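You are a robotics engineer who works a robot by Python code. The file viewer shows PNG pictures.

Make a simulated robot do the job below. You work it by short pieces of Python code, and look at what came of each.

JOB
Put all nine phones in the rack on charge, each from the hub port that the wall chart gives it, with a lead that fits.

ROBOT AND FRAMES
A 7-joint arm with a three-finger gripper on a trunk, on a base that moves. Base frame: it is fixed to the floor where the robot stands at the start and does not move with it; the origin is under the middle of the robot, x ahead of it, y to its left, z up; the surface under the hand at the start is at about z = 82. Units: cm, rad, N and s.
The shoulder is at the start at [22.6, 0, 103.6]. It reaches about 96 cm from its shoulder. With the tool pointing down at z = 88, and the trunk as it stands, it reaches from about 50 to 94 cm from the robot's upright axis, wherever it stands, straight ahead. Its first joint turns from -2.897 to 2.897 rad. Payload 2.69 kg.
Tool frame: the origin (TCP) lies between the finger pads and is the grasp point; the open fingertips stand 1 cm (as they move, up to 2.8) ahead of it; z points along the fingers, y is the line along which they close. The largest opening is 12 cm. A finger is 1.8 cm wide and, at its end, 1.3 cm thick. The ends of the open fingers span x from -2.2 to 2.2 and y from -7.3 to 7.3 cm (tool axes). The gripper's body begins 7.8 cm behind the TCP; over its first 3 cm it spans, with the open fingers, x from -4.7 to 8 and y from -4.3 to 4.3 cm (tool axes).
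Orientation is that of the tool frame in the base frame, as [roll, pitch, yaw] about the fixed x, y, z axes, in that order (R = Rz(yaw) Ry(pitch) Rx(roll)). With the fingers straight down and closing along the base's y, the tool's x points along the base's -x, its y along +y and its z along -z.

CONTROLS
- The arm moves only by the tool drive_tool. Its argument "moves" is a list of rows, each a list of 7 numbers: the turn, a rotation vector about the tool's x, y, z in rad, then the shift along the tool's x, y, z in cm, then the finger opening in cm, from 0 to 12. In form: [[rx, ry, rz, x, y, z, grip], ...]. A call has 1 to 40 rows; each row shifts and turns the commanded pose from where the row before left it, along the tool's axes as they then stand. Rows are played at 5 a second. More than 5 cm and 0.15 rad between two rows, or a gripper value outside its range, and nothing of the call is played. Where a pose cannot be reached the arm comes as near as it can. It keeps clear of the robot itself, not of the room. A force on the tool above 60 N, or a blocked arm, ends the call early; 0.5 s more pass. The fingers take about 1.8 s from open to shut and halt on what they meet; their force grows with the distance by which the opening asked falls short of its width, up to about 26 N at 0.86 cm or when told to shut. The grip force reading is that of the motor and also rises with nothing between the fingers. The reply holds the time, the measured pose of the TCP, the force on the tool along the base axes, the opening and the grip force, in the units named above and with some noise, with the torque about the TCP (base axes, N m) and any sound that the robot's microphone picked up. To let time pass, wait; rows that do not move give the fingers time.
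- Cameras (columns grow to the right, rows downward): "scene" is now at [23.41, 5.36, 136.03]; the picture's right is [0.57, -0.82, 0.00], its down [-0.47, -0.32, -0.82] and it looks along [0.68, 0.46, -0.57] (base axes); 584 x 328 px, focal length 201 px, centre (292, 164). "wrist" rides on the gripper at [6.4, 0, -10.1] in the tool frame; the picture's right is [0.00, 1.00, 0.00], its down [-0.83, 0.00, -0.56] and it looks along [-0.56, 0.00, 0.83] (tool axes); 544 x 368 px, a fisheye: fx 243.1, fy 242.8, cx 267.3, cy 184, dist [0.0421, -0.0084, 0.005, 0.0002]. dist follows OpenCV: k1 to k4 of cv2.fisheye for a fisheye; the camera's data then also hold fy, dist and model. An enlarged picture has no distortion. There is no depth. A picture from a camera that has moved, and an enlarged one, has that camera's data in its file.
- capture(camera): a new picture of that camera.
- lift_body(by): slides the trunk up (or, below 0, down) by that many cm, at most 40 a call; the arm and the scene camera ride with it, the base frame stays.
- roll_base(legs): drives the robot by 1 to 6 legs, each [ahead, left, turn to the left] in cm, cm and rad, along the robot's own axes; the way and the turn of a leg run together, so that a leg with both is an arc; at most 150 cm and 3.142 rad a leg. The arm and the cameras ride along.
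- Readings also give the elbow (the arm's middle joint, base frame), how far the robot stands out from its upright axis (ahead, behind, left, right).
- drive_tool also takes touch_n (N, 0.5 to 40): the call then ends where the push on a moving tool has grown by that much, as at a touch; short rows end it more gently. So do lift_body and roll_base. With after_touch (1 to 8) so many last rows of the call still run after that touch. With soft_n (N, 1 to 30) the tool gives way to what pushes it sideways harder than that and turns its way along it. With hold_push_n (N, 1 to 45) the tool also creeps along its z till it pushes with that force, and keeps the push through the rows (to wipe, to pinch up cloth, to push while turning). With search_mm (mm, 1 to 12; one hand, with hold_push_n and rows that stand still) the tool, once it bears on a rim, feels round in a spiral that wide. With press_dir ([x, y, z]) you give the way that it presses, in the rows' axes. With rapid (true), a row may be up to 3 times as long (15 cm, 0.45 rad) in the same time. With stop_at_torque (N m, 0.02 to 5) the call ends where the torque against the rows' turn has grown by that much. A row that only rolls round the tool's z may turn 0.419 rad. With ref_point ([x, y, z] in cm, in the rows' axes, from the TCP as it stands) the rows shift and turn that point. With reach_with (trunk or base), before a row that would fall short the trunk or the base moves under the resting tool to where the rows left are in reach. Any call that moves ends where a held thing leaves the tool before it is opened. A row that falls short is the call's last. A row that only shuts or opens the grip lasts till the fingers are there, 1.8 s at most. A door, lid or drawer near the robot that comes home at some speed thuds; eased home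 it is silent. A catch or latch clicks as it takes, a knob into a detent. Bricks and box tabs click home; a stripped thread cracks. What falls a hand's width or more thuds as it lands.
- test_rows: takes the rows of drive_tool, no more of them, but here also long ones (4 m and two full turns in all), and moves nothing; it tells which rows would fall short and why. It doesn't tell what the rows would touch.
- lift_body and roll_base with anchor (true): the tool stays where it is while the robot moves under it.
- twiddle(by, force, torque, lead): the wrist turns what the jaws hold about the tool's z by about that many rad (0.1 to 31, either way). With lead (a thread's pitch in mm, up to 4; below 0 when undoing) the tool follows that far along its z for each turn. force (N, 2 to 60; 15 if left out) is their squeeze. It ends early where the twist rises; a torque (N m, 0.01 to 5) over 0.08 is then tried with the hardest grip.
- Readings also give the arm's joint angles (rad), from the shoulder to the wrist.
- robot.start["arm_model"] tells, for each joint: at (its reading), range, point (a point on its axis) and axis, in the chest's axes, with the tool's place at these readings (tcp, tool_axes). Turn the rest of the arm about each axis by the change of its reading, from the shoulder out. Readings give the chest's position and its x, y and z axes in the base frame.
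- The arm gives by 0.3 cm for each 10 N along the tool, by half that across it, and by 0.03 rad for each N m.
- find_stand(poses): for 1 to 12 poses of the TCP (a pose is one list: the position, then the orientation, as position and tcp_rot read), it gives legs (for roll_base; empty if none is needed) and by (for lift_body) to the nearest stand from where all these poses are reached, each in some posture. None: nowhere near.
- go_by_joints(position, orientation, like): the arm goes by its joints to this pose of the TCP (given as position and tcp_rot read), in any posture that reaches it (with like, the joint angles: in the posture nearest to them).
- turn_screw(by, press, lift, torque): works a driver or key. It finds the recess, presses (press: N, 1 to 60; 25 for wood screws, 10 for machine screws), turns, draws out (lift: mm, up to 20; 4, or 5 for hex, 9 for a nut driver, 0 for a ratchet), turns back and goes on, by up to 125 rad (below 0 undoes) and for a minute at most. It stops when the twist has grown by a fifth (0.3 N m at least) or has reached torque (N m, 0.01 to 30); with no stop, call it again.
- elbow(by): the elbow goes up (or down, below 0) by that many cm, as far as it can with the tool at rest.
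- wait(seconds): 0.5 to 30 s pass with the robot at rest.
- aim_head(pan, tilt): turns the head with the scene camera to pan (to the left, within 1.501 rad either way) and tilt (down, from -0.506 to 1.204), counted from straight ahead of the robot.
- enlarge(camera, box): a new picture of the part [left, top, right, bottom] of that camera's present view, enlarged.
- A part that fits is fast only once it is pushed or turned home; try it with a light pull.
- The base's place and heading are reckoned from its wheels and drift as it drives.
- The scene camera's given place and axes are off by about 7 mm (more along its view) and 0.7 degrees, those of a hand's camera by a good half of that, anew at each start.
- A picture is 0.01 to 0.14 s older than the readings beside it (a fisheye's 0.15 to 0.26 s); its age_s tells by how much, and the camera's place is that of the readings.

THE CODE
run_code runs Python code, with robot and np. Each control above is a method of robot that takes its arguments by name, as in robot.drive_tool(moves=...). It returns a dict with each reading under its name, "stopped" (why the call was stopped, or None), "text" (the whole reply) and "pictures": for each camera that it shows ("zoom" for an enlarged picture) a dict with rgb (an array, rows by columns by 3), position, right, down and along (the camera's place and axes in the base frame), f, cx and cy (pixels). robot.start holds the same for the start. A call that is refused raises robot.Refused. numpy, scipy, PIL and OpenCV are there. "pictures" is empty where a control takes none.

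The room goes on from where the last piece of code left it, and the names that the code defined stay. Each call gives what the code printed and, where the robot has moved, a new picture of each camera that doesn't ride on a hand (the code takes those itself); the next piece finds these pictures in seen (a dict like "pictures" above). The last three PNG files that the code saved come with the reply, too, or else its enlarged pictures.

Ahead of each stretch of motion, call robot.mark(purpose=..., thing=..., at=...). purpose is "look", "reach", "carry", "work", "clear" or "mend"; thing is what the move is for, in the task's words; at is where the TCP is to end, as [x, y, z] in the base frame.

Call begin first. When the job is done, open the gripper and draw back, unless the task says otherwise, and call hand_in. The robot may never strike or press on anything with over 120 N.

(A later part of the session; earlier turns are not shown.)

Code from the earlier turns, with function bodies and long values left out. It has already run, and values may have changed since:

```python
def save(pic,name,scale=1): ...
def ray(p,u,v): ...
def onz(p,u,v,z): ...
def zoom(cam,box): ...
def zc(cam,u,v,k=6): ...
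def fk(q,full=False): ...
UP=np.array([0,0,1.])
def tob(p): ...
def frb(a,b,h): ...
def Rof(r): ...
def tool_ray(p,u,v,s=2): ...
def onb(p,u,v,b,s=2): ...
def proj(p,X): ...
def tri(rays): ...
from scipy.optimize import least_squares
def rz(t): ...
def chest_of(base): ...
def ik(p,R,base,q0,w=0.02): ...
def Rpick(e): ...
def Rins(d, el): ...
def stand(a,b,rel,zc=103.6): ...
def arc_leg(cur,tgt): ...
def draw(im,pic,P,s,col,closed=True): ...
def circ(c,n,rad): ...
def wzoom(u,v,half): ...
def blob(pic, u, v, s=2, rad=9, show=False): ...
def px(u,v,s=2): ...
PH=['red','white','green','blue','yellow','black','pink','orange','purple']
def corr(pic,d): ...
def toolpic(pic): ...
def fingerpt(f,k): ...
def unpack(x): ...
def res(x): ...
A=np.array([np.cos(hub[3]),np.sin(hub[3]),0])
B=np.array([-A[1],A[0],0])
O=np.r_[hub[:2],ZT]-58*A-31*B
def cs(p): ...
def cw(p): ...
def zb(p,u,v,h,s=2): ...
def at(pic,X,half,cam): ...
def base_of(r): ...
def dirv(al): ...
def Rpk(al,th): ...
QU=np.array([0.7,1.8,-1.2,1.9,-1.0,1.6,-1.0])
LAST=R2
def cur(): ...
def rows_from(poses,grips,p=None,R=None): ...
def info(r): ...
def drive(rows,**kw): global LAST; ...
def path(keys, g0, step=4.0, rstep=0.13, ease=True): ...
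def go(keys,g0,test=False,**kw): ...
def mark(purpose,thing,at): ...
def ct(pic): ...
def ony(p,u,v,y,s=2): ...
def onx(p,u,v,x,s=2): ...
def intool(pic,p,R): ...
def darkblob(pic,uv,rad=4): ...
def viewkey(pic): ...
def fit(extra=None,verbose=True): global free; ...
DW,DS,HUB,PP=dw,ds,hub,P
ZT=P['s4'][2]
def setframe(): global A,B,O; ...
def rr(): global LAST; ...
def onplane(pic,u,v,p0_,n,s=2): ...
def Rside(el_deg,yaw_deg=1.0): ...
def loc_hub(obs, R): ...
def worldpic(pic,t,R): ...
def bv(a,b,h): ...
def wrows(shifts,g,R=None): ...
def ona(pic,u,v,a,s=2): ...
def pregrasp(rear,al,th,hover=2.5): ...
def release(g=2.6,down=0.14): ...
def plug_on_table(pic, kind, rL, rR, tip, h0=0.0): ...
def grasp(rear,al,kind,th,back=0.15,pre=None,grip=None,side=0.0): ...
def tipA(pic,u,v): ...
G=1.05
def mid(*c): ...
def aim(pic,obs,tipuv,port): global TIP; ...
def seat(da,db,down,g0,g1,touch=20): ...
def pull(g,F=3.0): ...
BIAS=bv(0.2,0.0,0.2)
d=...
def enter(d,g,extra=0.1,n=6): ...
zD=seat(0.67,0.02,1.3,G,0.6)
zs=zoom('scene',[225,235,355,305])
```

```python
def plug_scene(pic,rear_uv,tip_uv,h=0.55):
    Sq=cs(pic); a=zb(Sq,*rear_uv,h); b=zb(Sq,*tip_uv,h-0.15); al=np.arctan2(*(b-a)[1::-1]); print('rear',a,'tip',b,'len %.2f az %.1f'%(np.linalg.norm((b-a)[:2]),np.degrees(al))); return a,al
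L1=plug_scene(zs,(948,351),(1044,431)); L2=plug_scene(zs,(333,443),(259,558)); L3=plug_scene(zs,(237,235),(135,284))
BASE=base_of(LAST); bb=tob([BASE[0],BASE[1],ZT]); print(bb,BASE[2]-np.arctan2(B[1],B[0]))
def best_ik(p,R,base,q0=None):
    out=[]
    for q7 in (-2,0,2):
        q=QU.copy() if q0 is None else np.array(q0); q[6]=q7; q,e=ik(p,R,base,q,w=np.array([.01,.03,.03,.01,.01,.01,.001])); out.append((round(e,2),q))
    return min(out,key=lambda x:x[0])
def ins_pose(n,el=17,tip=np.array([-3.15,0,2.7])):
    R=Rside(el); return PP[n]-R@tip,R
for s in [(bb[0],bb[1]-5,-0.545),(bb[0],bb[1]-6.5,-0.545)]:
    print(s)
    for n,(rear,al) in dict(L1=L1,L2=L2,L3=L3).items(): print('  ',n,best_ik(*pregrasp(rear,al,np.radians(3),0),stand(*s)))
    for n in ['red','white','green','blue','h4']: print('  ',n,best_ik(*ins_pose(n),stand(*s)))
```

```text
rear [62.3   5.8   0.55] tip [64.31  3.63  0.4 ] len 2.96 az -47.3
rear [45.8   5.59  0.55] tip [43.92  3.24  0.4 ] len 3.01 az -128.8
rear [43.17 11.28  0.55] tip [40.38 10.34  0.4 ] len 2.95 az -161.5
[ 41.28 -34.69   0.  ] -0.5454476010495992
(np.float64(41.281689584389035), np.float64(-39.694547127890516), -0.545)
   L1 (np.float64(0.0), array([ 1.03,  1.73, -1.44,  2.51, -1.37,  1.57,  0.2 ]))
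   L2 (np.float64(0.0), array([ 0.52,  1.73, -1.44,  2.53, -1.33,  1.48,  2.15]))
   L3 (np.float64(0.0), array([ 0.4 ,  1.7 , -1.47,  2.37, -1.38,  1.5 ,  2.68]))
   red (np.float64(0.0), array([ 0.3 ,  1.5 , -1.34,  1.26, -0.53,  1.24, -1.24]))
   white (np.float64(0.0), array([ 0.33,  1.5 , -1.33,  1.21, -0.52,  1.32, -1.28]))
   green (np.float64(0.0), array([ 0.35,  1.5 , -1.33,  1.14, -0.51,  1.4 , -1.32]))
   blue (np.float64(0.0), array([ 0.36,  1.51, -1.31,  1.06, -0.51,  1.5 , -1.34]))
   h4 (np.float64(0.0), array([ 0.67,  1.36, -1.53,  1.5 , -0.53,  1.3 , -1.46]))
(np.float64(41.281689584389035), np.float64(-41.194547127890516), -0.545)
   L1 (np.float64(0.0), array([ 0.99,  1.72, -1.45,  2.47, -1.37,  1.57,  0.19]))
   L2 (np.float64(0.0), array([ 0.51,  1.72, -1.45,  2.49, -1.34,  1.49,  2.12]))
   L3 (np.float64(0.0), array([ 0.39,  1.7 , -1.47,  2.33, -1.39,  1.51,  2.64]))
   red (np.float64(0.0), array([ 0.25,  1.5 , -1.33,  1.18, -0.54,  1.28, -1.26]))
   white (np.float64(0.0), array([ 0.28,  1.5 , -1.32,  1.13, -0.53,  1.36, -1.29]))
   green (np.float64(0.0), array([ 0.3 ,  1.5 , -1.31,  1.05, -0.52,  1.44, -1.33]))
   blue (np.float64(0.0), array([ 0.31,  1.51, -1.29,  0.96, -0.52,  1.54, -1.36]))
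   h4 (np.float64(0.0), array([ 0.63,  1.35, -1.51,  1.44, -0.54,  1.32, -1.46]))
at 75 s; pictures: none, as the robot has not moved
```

```python
p,R=cur()
r=go([(p+bv(3,0,1.8),R,2.6),(frb(60,28,13),Rside(32),2.2)],2.6)
TC=np.radians(3)
pg,Rg=pregrasp(*L1,TC)
mark('reach','small plug of the lead from port 3, for the red phone',pg-2.5*UP)
def shift_base(da,db,dth=0.0):
    global LAST,BASE
    b0=base_of(LAST); t=np.array([b0[0],b0[1],0])+bv(da,db,0)
    leg=arc_leg(b0,(t[0],t[1],b0[2]+dth)); LAST=robot.roll_base(legs=[leg]); info(LAST); BASE=base_of(LAST); print('base',tob([BASE[0],BASE[1],ZT]),BASE[2]-np.arctan2(B[1],B[0]))
shift_base(0,-6)
r=go([(frb(62,11,11),Rins(dirv(np.radians(145)),np.radians(75)),2.0),(pg,Rg,2.0)],2.2,rstep=0.145); rr()
zG=wzoom(262,160,45); save(zG,'b.png',2)
zs=zoom('scene',[230,125,370,215]); save(zs,'a.png',2)
```

```text
5 rows; test: every row is in reach
t 76.5 stopped None | tcp [59.97 27.93 12.88] z [-0.85  0.01 -0.53] x [-0.53  0.01  0.85] F [-0.02 -0.36 -0.2 ] open 2.19 gf 0.0 q [ 0.88  1.46 -1.38  1.77 -0.7   1.4  -1.2 ] elbow [88.11 -6.89 18.23]
    ["joints allow a turn about the tool's z of: [4.887, -2.094]"]
t 77.7 stopped None | tcp [59.85 21.92 13.09] z [-0.85  0.01 -0.53] x [-0.53  0.01  0.85] F [-0.74 -0.91  0.3 ] open 2.19 gf 0.0 q [ 0.88  1.46 -1.38  1.77 -0.7   1.4  -1.2 ] elbow [ 87.96 -12.69  18.03]
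base [ 41.2  -40.66   0.  ] -0.5461647809574777
11 rows; test: every row is in reach
t 80.5 stopped None | tcp [62.15  6.11  5.34] z [ 0.04 -0.04 -1.  ] x [-0.68  0.73 -0.05] F [ 0.21 -0.34 -0.5 ] open 2.05 gf 0.1 q [ 1.03  1.87 -1.41  2.47 -1.26  1.49  0.15] elbow [ 87.22 -18.08  32.73]
    ["joints allow a turn about the tool's z of: [2.967, -3.142]"]
at 81 s; pictures: scene, b.png, a.png
```

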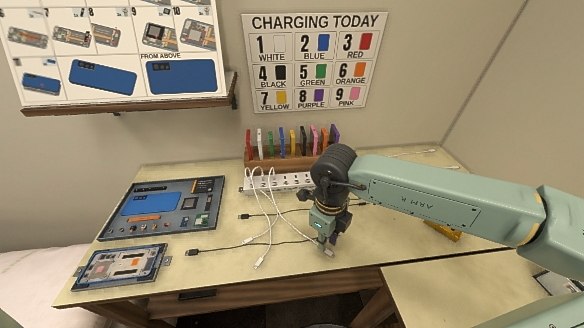

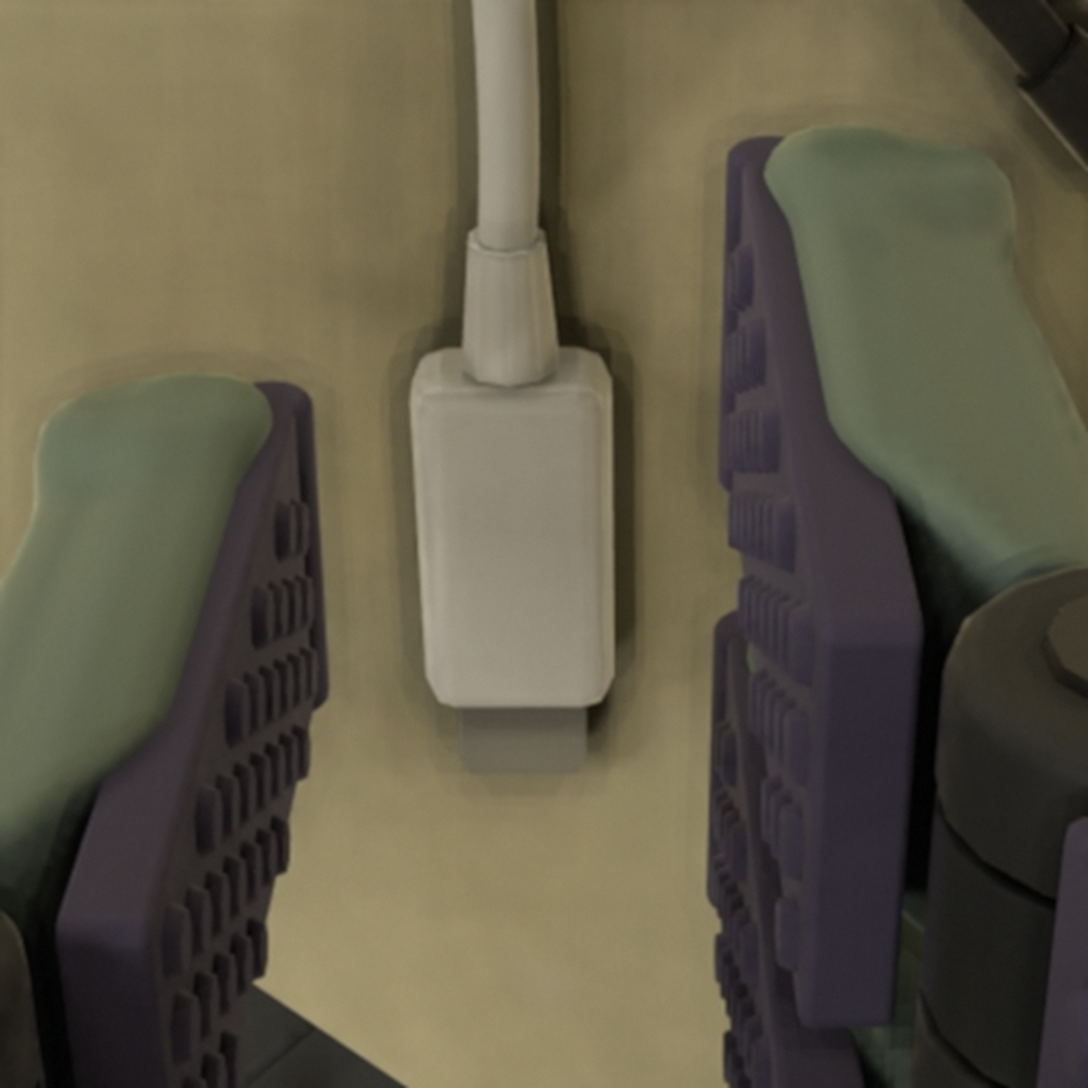

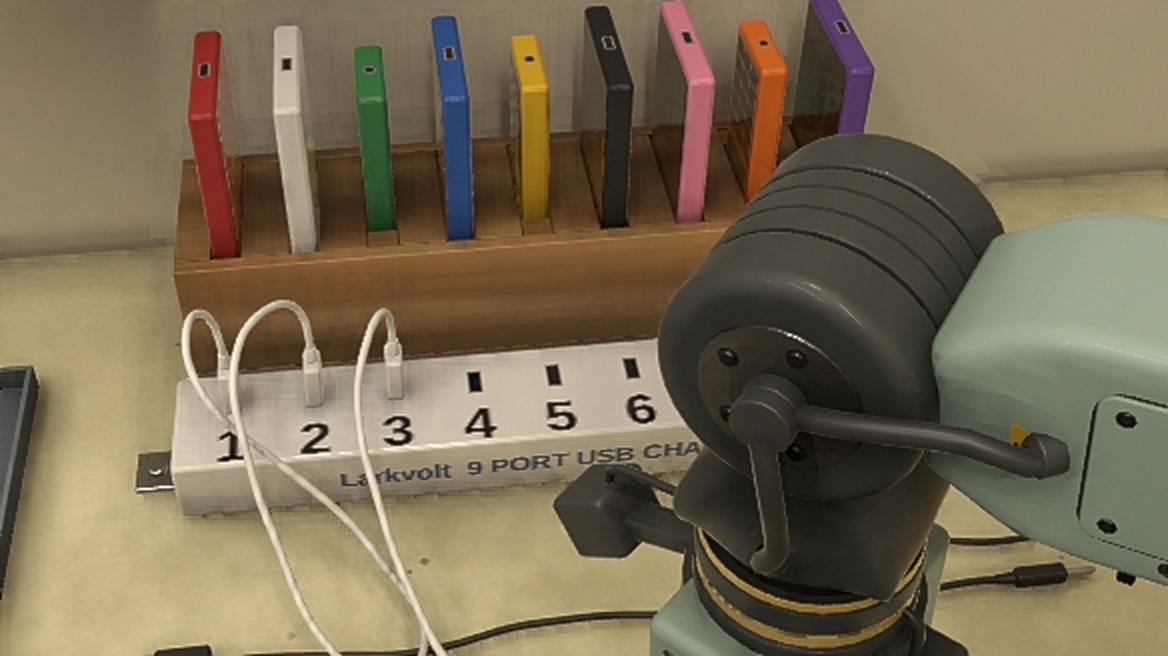

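```python
def reloc(pic,clicks,apply=True):
    # rigid shift in the floor plane of the whole scene model, from ports seen by the head camera
    global O,A,B,HUB,PP
    Sq=cs(pic); c=PP['h5'].copy()
    def tf(x,X): return c+rz(x[2])@(X-c)+np.array([x[0],x[1],0])
    s=least_squares(lambda x:np.concatenate([proj(Sq,tf(x,PP[n]))-px(*uv) for n,uv in clicks.items()]),np.zeros(3),x_scale=[1,1,.02])
    print('drift a,b',np.array([s.x[0],s.x[1],0])@A,np.array([s.x[0],s.x[1],0])@B,'turn deg',np.degrees(s.x[2]),'res',np.abs(s.fun).max())
    if apply:
        PP={n:tf(s.x,X) for n,X in PP.items()}; HUB=HUB.copy(); HUB[:3]=PP['h5']; HUB[3]+=s.x[2]; setframe()
reloc(zs,dict(h4=(475,382),h5=(554,375),h6=(631,369),red=(205,70),white=(287,64),green=(369,69),blue=(449,53),yellow=(529,59),black=(609,43),pink=(687,37),orange=(763,43),purple=(842,27)),apply=False)
rear,al=plug_on_table(zG,'C',(411,400),(612,398),(523,772))
r=grasp(rear,al,'C',TC,back=0.15,pre=1.8,grip=0.65)
zC=wzoom(262,180,50); save(zC,'a.png',2)
```

```text
drift a,b 0.06774902836293299 0.010360752703001196 turn deg -0.03135843015617418 res 0.5308282143045631
width 1.17 length 2.82 rear [62.28  5.8   0.  ] azimuth -46.9 in tool [-0.05 -0.11  5.36]
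t 85.5 stopped None | tcp [62.1   6.    2.79] z [ 0.03 -0.04 -1.  ] x [-0.68  0.73 -0.05] F [0.87 1.46 2.6 ] open 1.2 gf 14.0 q [ 1.01  1.84 -1.49  2.48 -1.33  1.45  0.17] elbow [ 87.28 -17.28  31.55]
    ['mean force: [0.18, 0.09, 0.28]', "joints allow a turn about the tool's z of: [2.793, -3.142]", 'a touch in row 9; it went on from row 12']
at 86 s; pictures: scene, a.png
```

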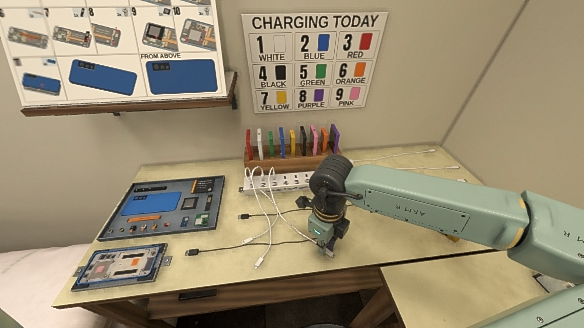

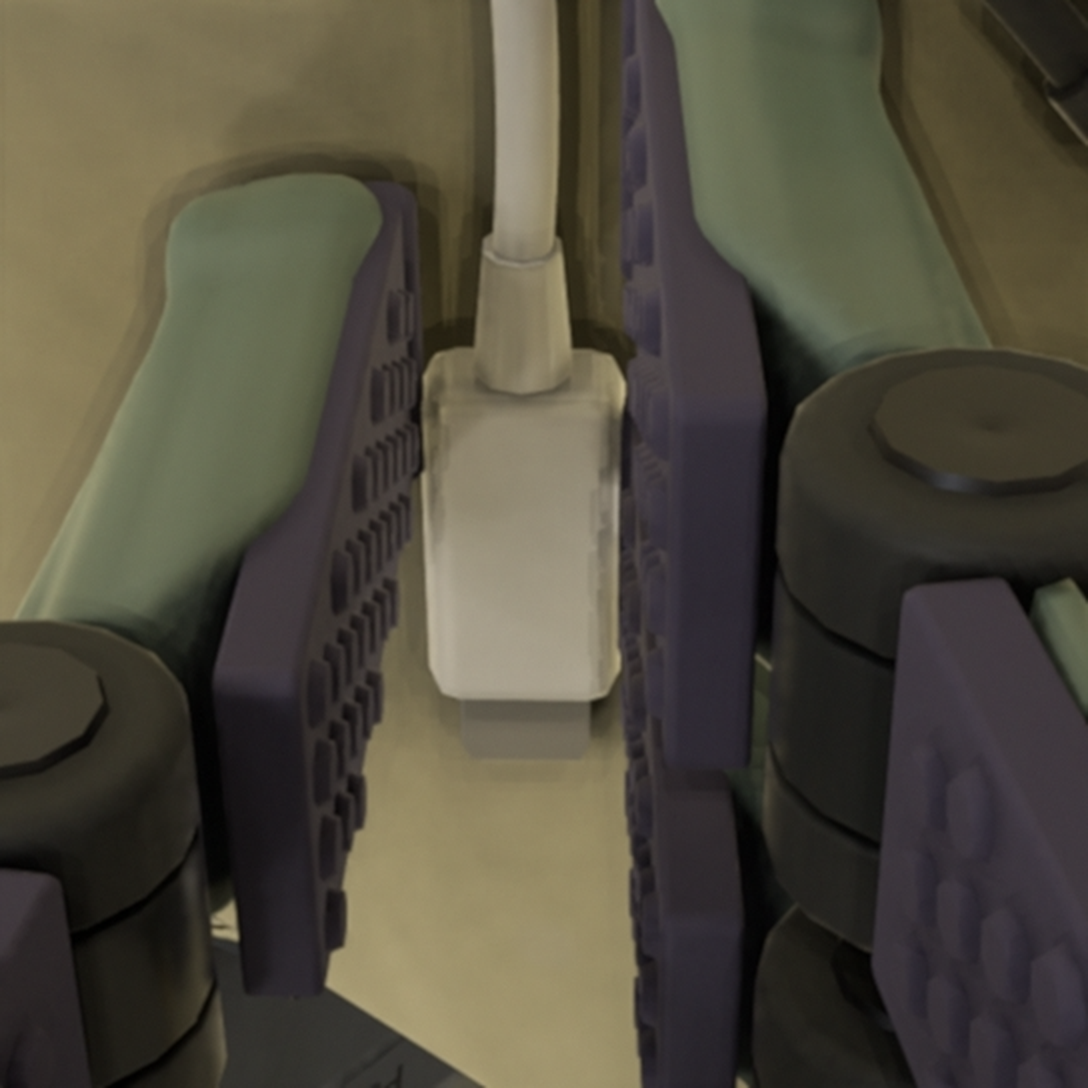

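```python
def tipC(pic,u,v): return onz(ct(pic),*px(u,v),2.64)+np.array([0,0,0.07])
TIP=tipC(zC,526,758); print(TIP)
G=0.65
p,R=cur(); Rf=Rside(17,0.3)
pf=PP['red']+1.2*UP-Rf@TIP-BIAS
mark('carry','small plug of the lead from port 3 to the red phone',pf-1.9*UP)
keys=[(p+4*UP+bv(-0.3,0.5,0),R,G),(frb(59,17,18),Rins(dirv(np.radians(160)),np.radians(58)),G),(frb(51,32,24),Rside(24,4),G),(frb(45.5,39.6,23),Rf,G),(pf,Rf,G)]
r=go(keys,G,rstep=0.145); rr()
zD=wzoom(262,212,55); save(zD,'b.png',2)
zs=zoom('scene',[215,100,355,200]); save(zs,'a.png',2)
```

```text
[-3.04 -0.01  2.71]
16 rows; test: every row is in reach
t 89.7 stopped None | tcp [44.33 40.25 20.5 ] z [-0.96  0.01 -0.29] x [-0.29  0.    0.96] F [-0.69  0.17 -0.7 ] open 1.2 gf 13.4 q [ 0.19  1.34 -1.05  1.21 -0.83  1.39 -1.1 ] elbow [74.63  6.8  15.35]
    ["joints allow a turn about the tool's z of: [4.887, -1.92]"]
at 90 s; pictures: scene, b.png, a.png
```

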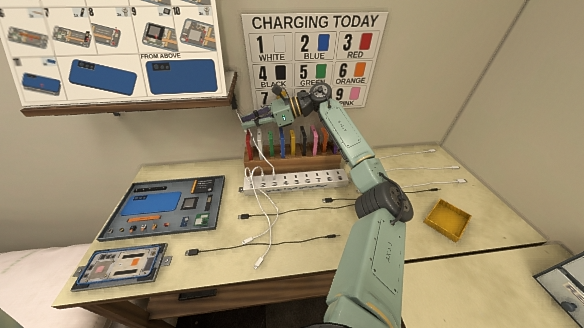

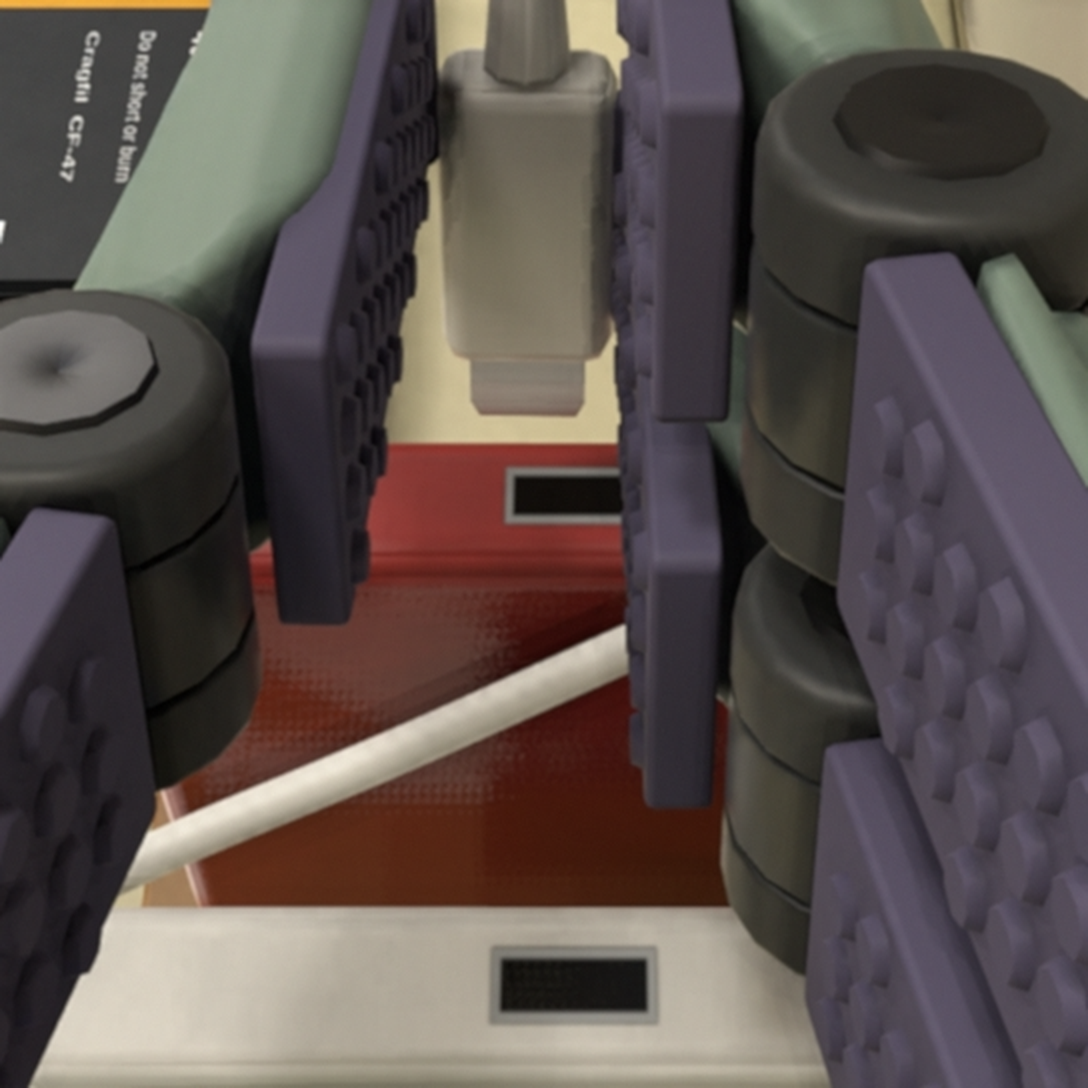

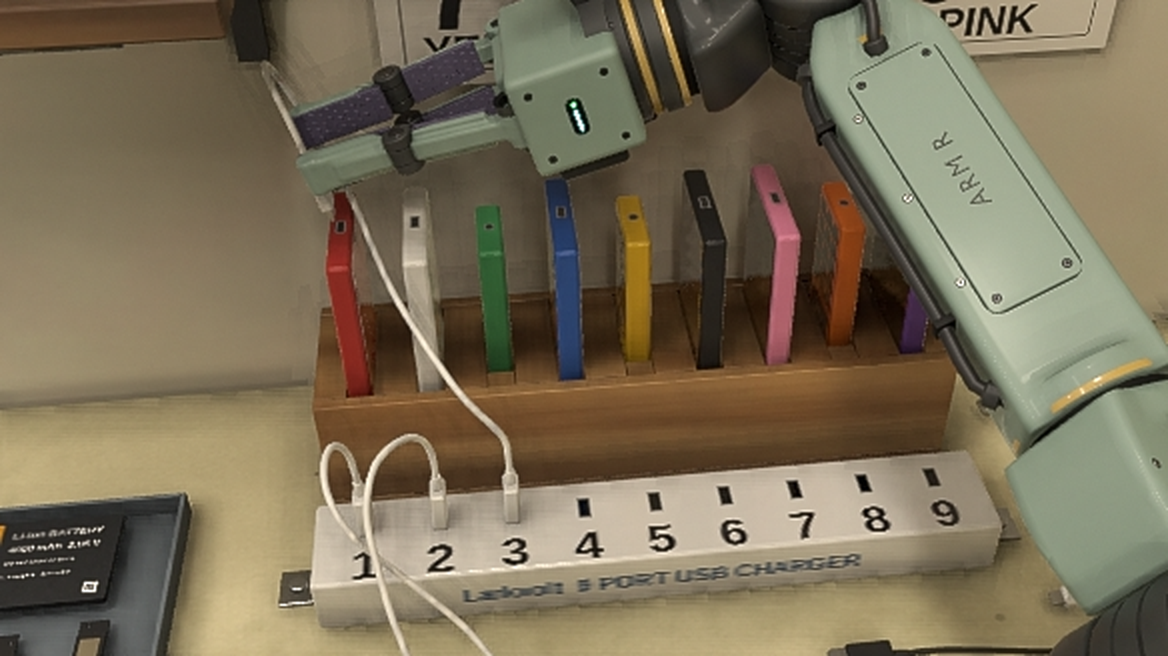

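```python
p,R=cur(); Wq=worldpic(zD,p,R); hw=15.74
print([zb(Wq,u,v,hw) for u,v in [(501,958),(648,958),(649,1012),(499,1012)]],[zb(Wq,u,v,hw) for u,v in [(514,475),(513,515)]])
print('red top edges',zb(Wq,500,444,hw-.1),zb(Wq,500,575,hw-.1),'white left edge',zb(Wq,500,907,hw-.1))
CH=0.47
for n in PH: PP[n+'_f']=PP[n]-CH*B; PP[n+'_b']=PP[n]+CH*B
def aimC(pic,obs,tipuv,port,tipf=None):
    global TIP
    p,R=cur(); t,e=loc_hub(obs,R); TIP=(tipf or tipC)(pic,*tipuv)
    tip=tob(t+R@TIP); d=tob(PP[port])-tip
    print('tool by ports',tob(t),'reading',tob(p),'res',e,'TIP',TIP,'tip at',tip,'to go',d); return d
d=aimC(zD,[(zD,px(513.5,495),'red_f'),(zD,px(500,985),'white_f'),(zD,px(648.5,985),'white_b')],(528,414),'red')
print('plug width check',[onz(ct(zD),*px(u,v),2.6) for u,v in [(471,395),(585,395)]],[onz(ct(zC),*px(u,v),2.6) for u,v in [(461,738),(590,738)]])
```

```text
[array([46.27, 40.11, 15.74]), array([46.27, 41.07, 15.74]), array([46.62, 41.07, 15.74]), array([46.62, 40.11, 15.74])] [array([42.5 , 40.11, 15.74]), array([42.86, 40.11, 15.74])]
red top edges [42.15 39.99 15.64] [43.31 40.02 15.64] white left edge [45.88 40.09 15.64]
tool by ports [44.55 40.07 20.44] reading [44.34 40.26 20.48] res [ 0.19 -0.21  0.47  0.09 -0.63  0.09] TIP [-3.04 -0.03  2.71] tip at [42.84 40.05 16.74] to go [ 0.1   0.34 -0.97]
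plug width check [array([-2.85, -0.43,  2.6 ]), array([-2.84,  0.38,  2.6 ])] [array([-2.85, -0.42,  2.6 ]), array([-2.84,  0.39,  2.6 ])]
at 90 s; pictures: none, as the robot has not moved
```

```python
mark('work','push the small plug into the red phone',cur()[0]+bv(*d)+bv(0.6,0,-0.7))
zD=enter(d,G,extra=0.06)
zF=wzoom(260,198,20); save(zF,'a.png',2)
```

```text
t 92.0 stopped stopped in row 6: the force on the tool changed by as much as was asked; the commanded pose now lies on the row's line, as far along as the tool got | tcp [44.59 40.76 19.63] z [-0.96  0.01 -0.29] x [-0.29  0.    0.96] F [-0.75 -0.1   0.1 ] open 1.2 gf 14.2 q [ 0.19  1.34 -1.05  1.18 -0.83  1.4  -1.12] elbow [74.18  6.82 14.95]
    ["joints allow a turn about the tool's z of: [4.887, -1.92]", "stopped in row 6: the force on the tool changed by as much as was asked; the commanded pose now lies on the row's line, as far along as the tool got"]
at 93 s; pictures: scene, b.png, a.png
```

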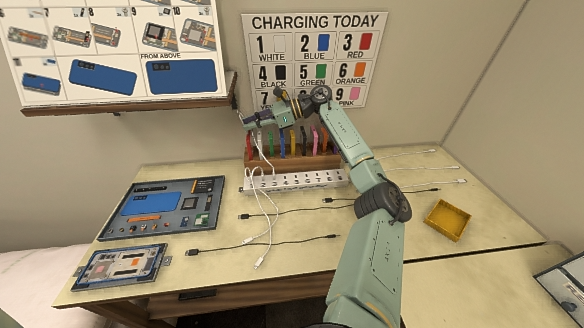

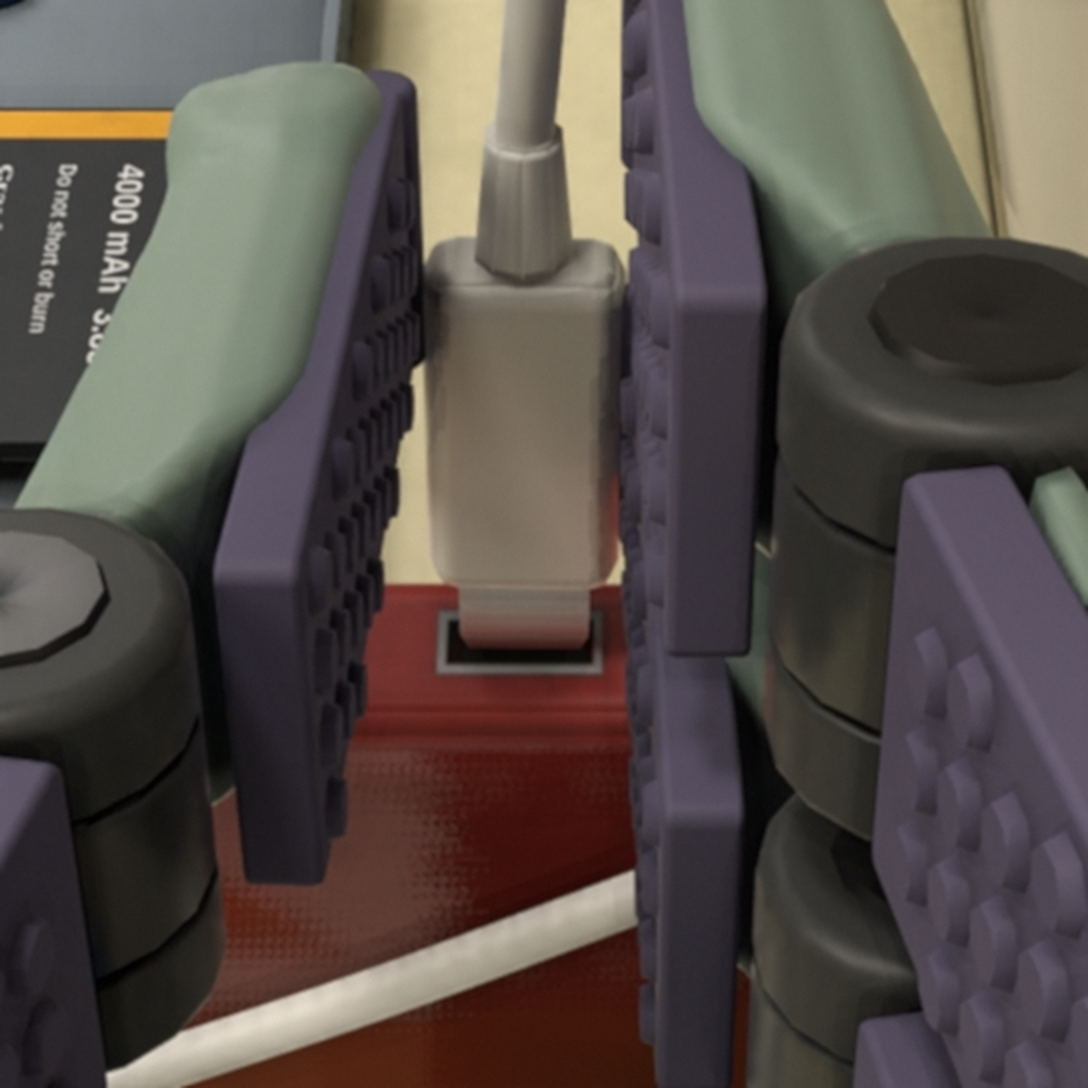

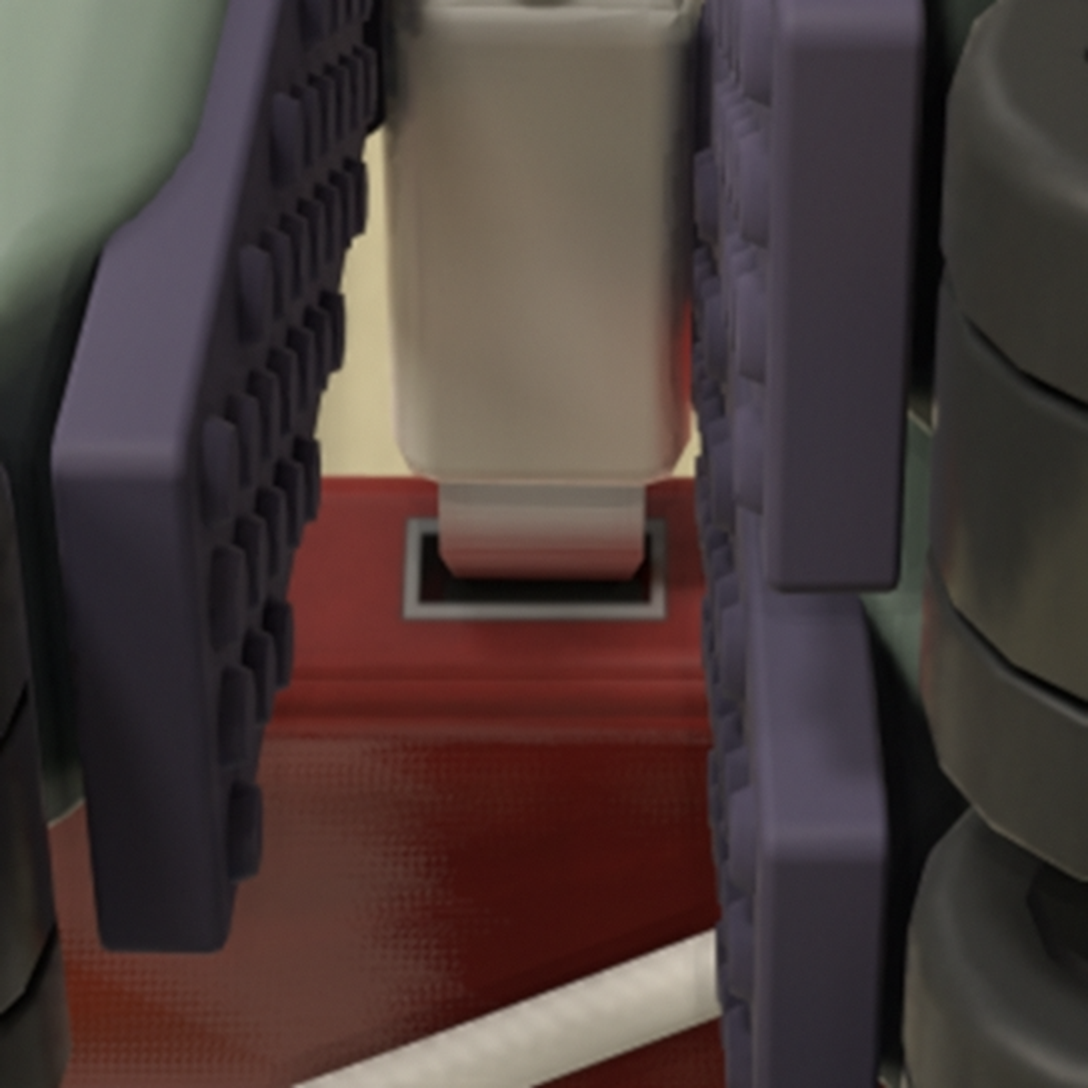

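```python
r=drive(wrows([(0.08,-0.03,-0.12),(0.13,0,-0.07),(0.15,0,-0.03),(0.15,0,-0.02),(0.13,0,-0.02),(0,0,0),(0,0,0)],G)); rr()
zD=wzoom(262,190,50); save(zD,'b.png',2)
zF=wzoom(260,190,20); save(zF,'a.png',2)
```

```text
t 94.0 stopped None | tcp [45.33 40.66 19.62] z [-0.96  0.01 -0.29] x [-0.29 -0.    0.96] F [-1.    0.68  3.8 ] open 1.2 gf 13.7 q [ 0.19  1.33 -1.05  1.18 -0.83  1.41 -1.13] elbow [74.5   7.06 14.6 ]
    ['mean force: [-1.33, 1.53, 3.6]', "joints allow a turn about the tool's z of: [4.887, -1.92]"]
at 95 s; pictures: scene, b.png, a.png
```

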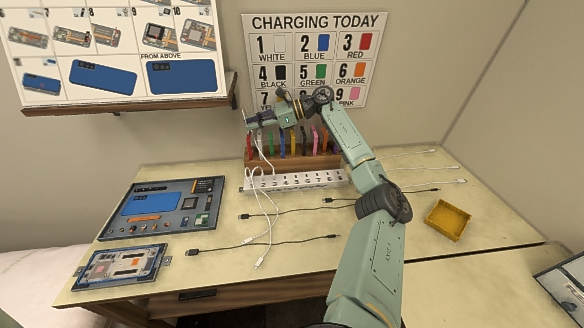

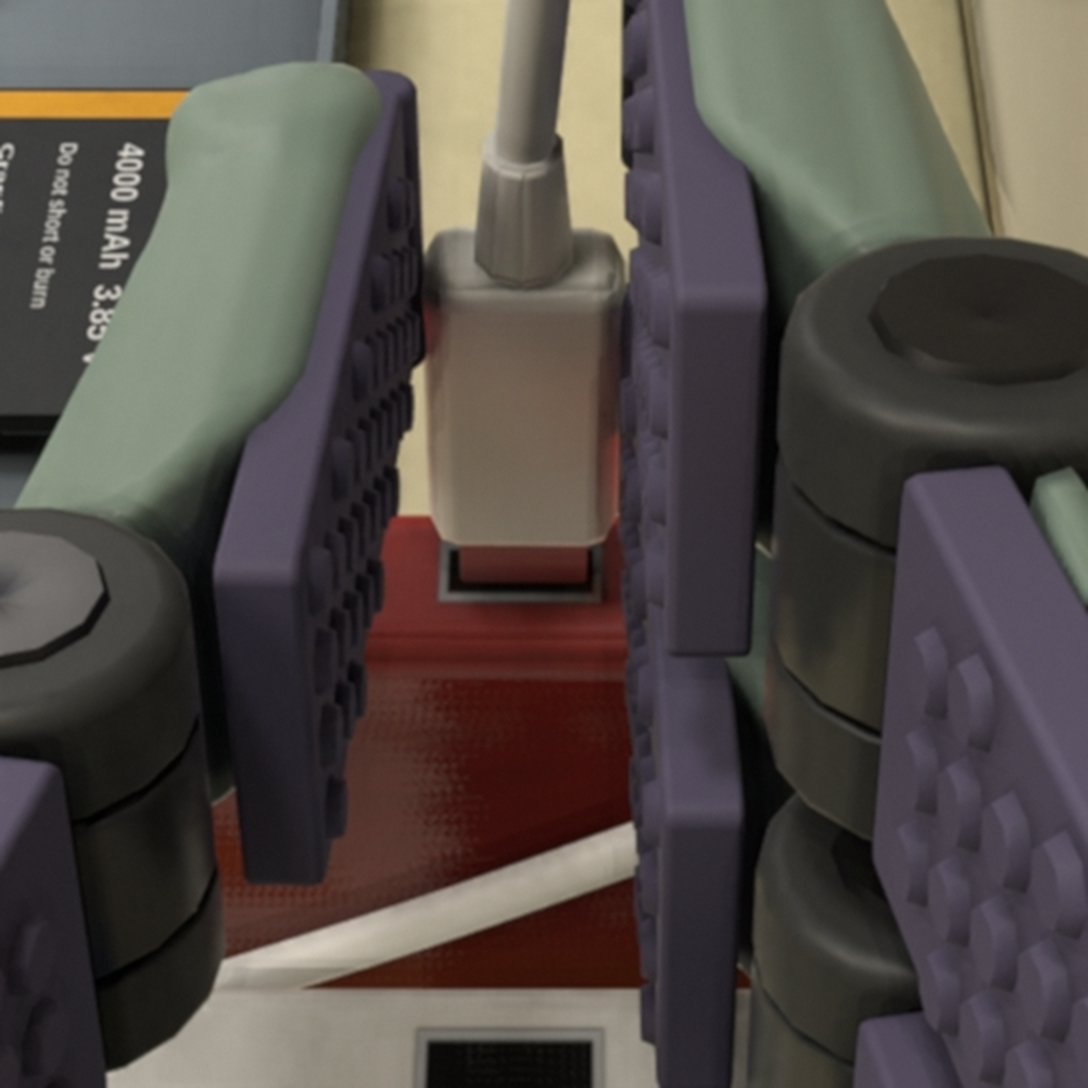

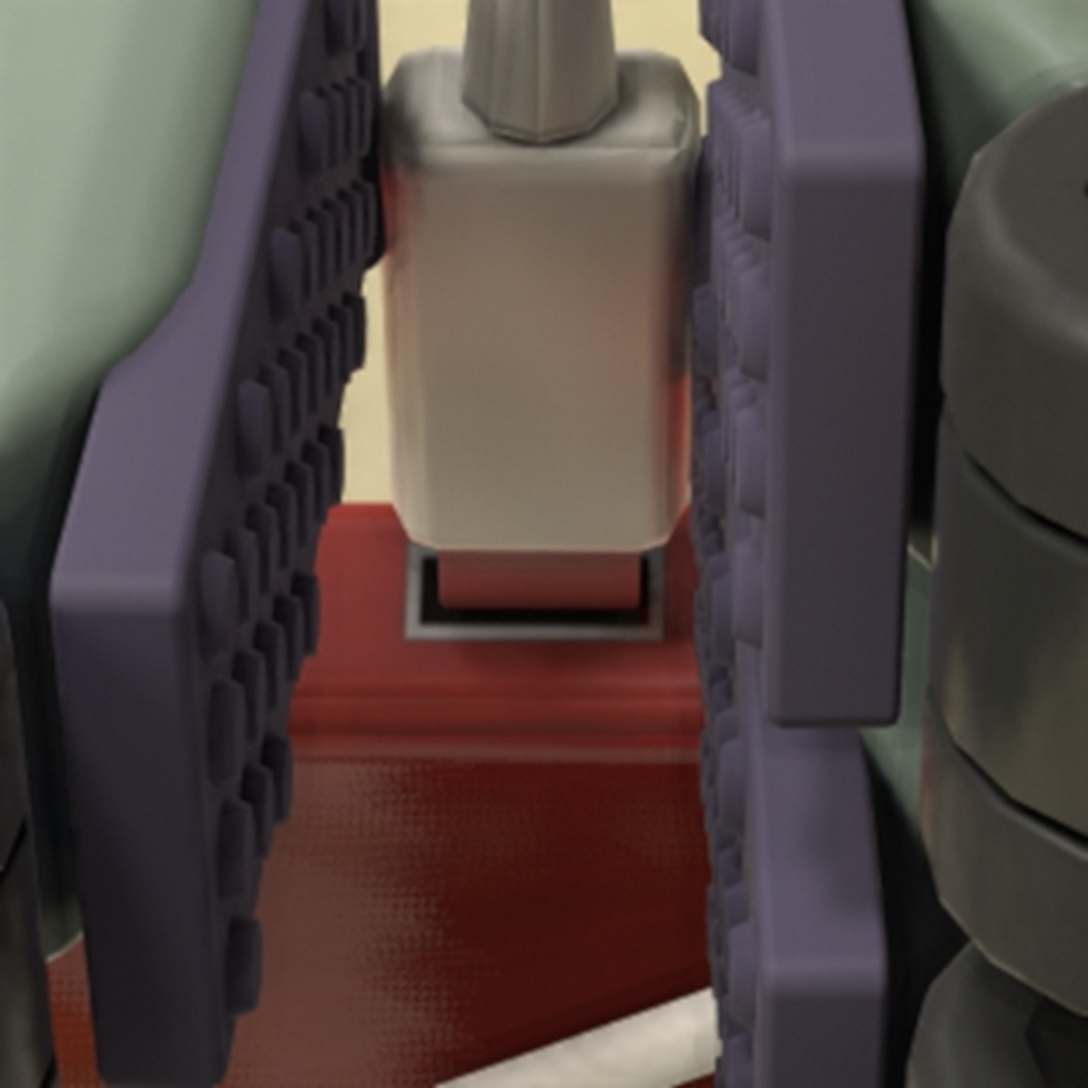

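```python
r=drive(wrows([(0,0.02,-0.03)]+[(0,0,-0.13)]*6+[(0,0,0)]*2,0.2),touch_n=15)
zD=wzoom(262,190,50); save(zD,'b.png',2)
zs=zoom('scene',[215,100,355,200]); save(zs,'a.png',2)
```

```text
t 96.7 stopped None | tcp [45.17 40.77 19.12] z [-0.96  0.01 -0.28] x [-0.28 -0.    0.96] F [ 0.19 -2.45  6.9 ] open 1.2 gf 26.1 q [ 0.19  1.32 -1.05  1.18 -0.83  1.41 -1.15] elbow [74.23  7.   14.44]
    ['mean force: [-1.06, -1.6, 7.77]', "joints allow a turn about the tool's z of: [4.887, -1.92]", 'heard: snap']
at 97 s; pictures: scene, b.png, a.png
```

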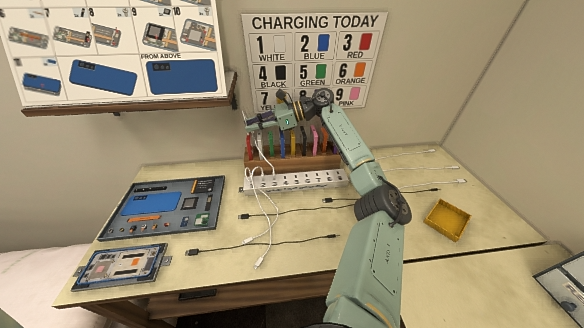

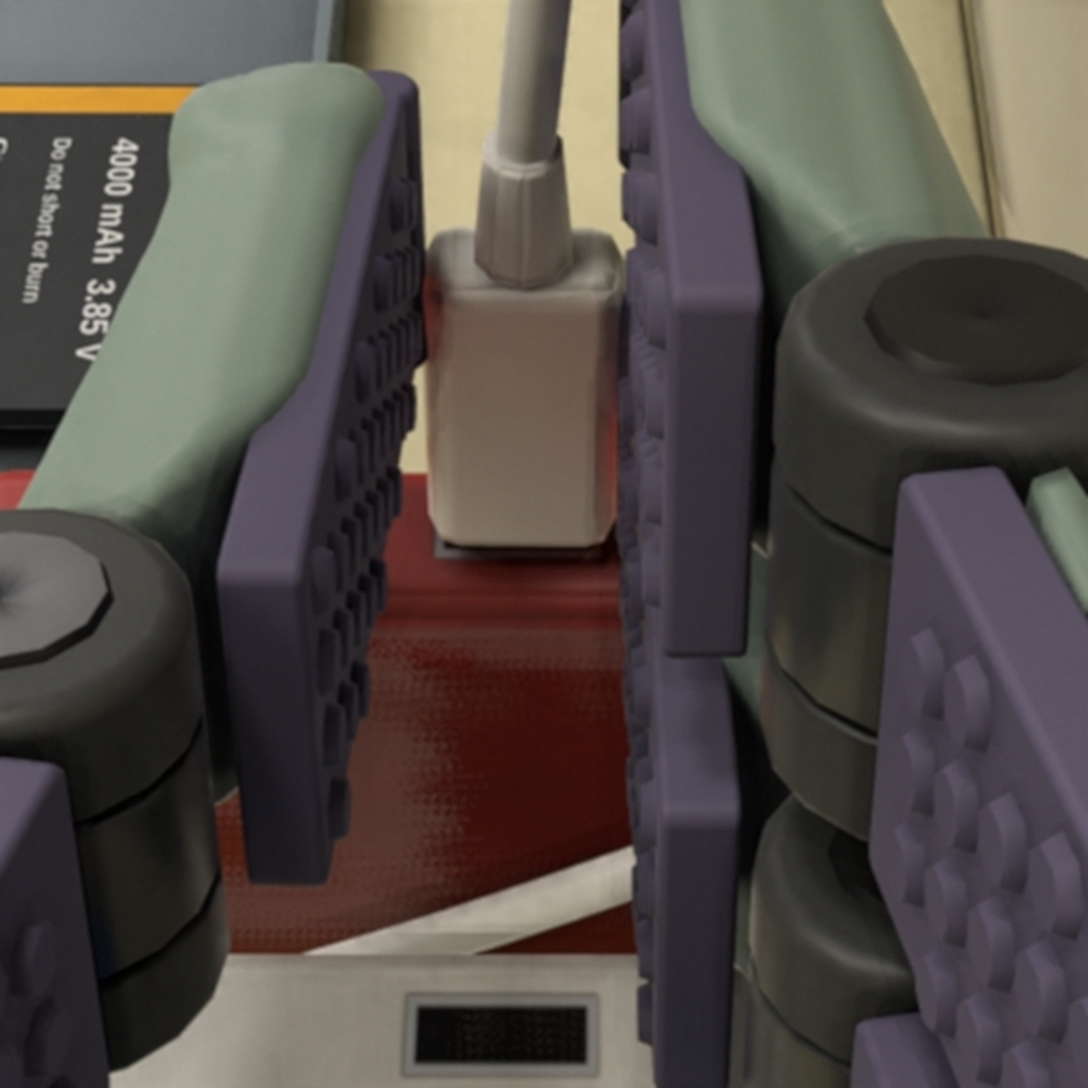

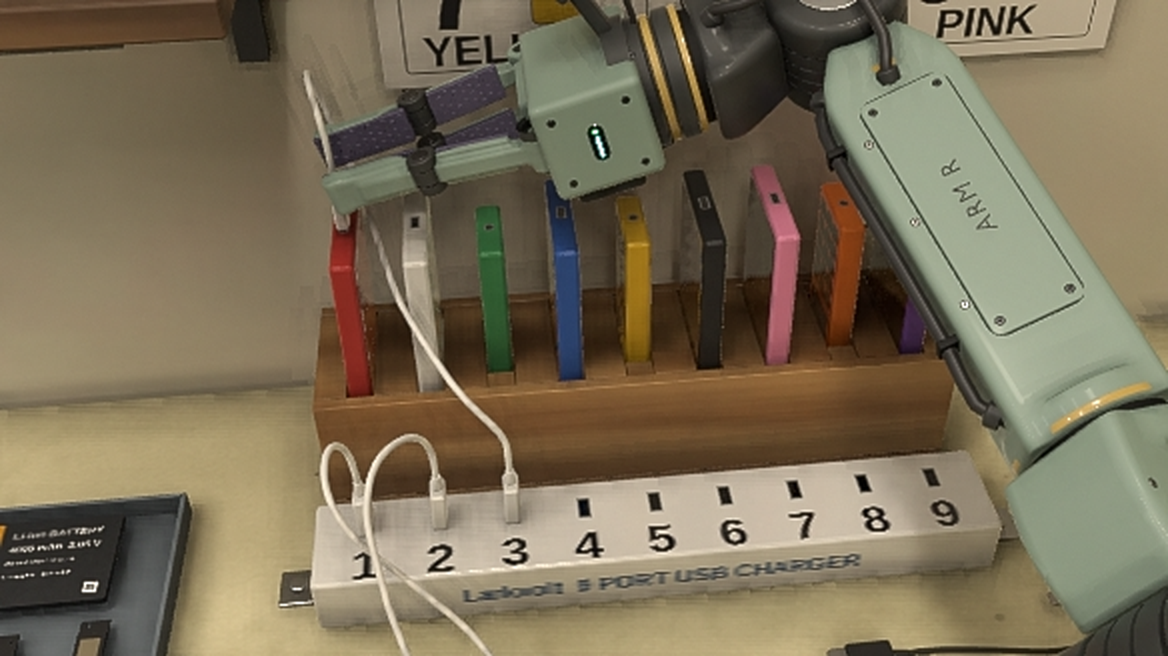

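```python
pull(0.2,2.5)
zD=wzoom(262,190,50); save(zD,'b.png',1)
zs=zoom('scene',[225,210,300,275]); save(zs,'a.png',2)
```

```text
t 97.8 stopped None | tcp [45.18 40.77 19.14] z [-0.96  0.01 -0.29] x [-0.29  0.    0.96] F [-1.05 -0.4   0.1 ] open 1.2 gf 25.8 q [ 0.19  1.32 -1.05  1.18 -0.83  1.41 -1.14] elbow [74.51  6.65 14.48]
    ['mean force: [-1.0, 0.44, 0.69]', "joints allow a turn about the tool's z of: [4.887, -1.92]"]
at 98 s; pictures: scene, b.png, a.png
```

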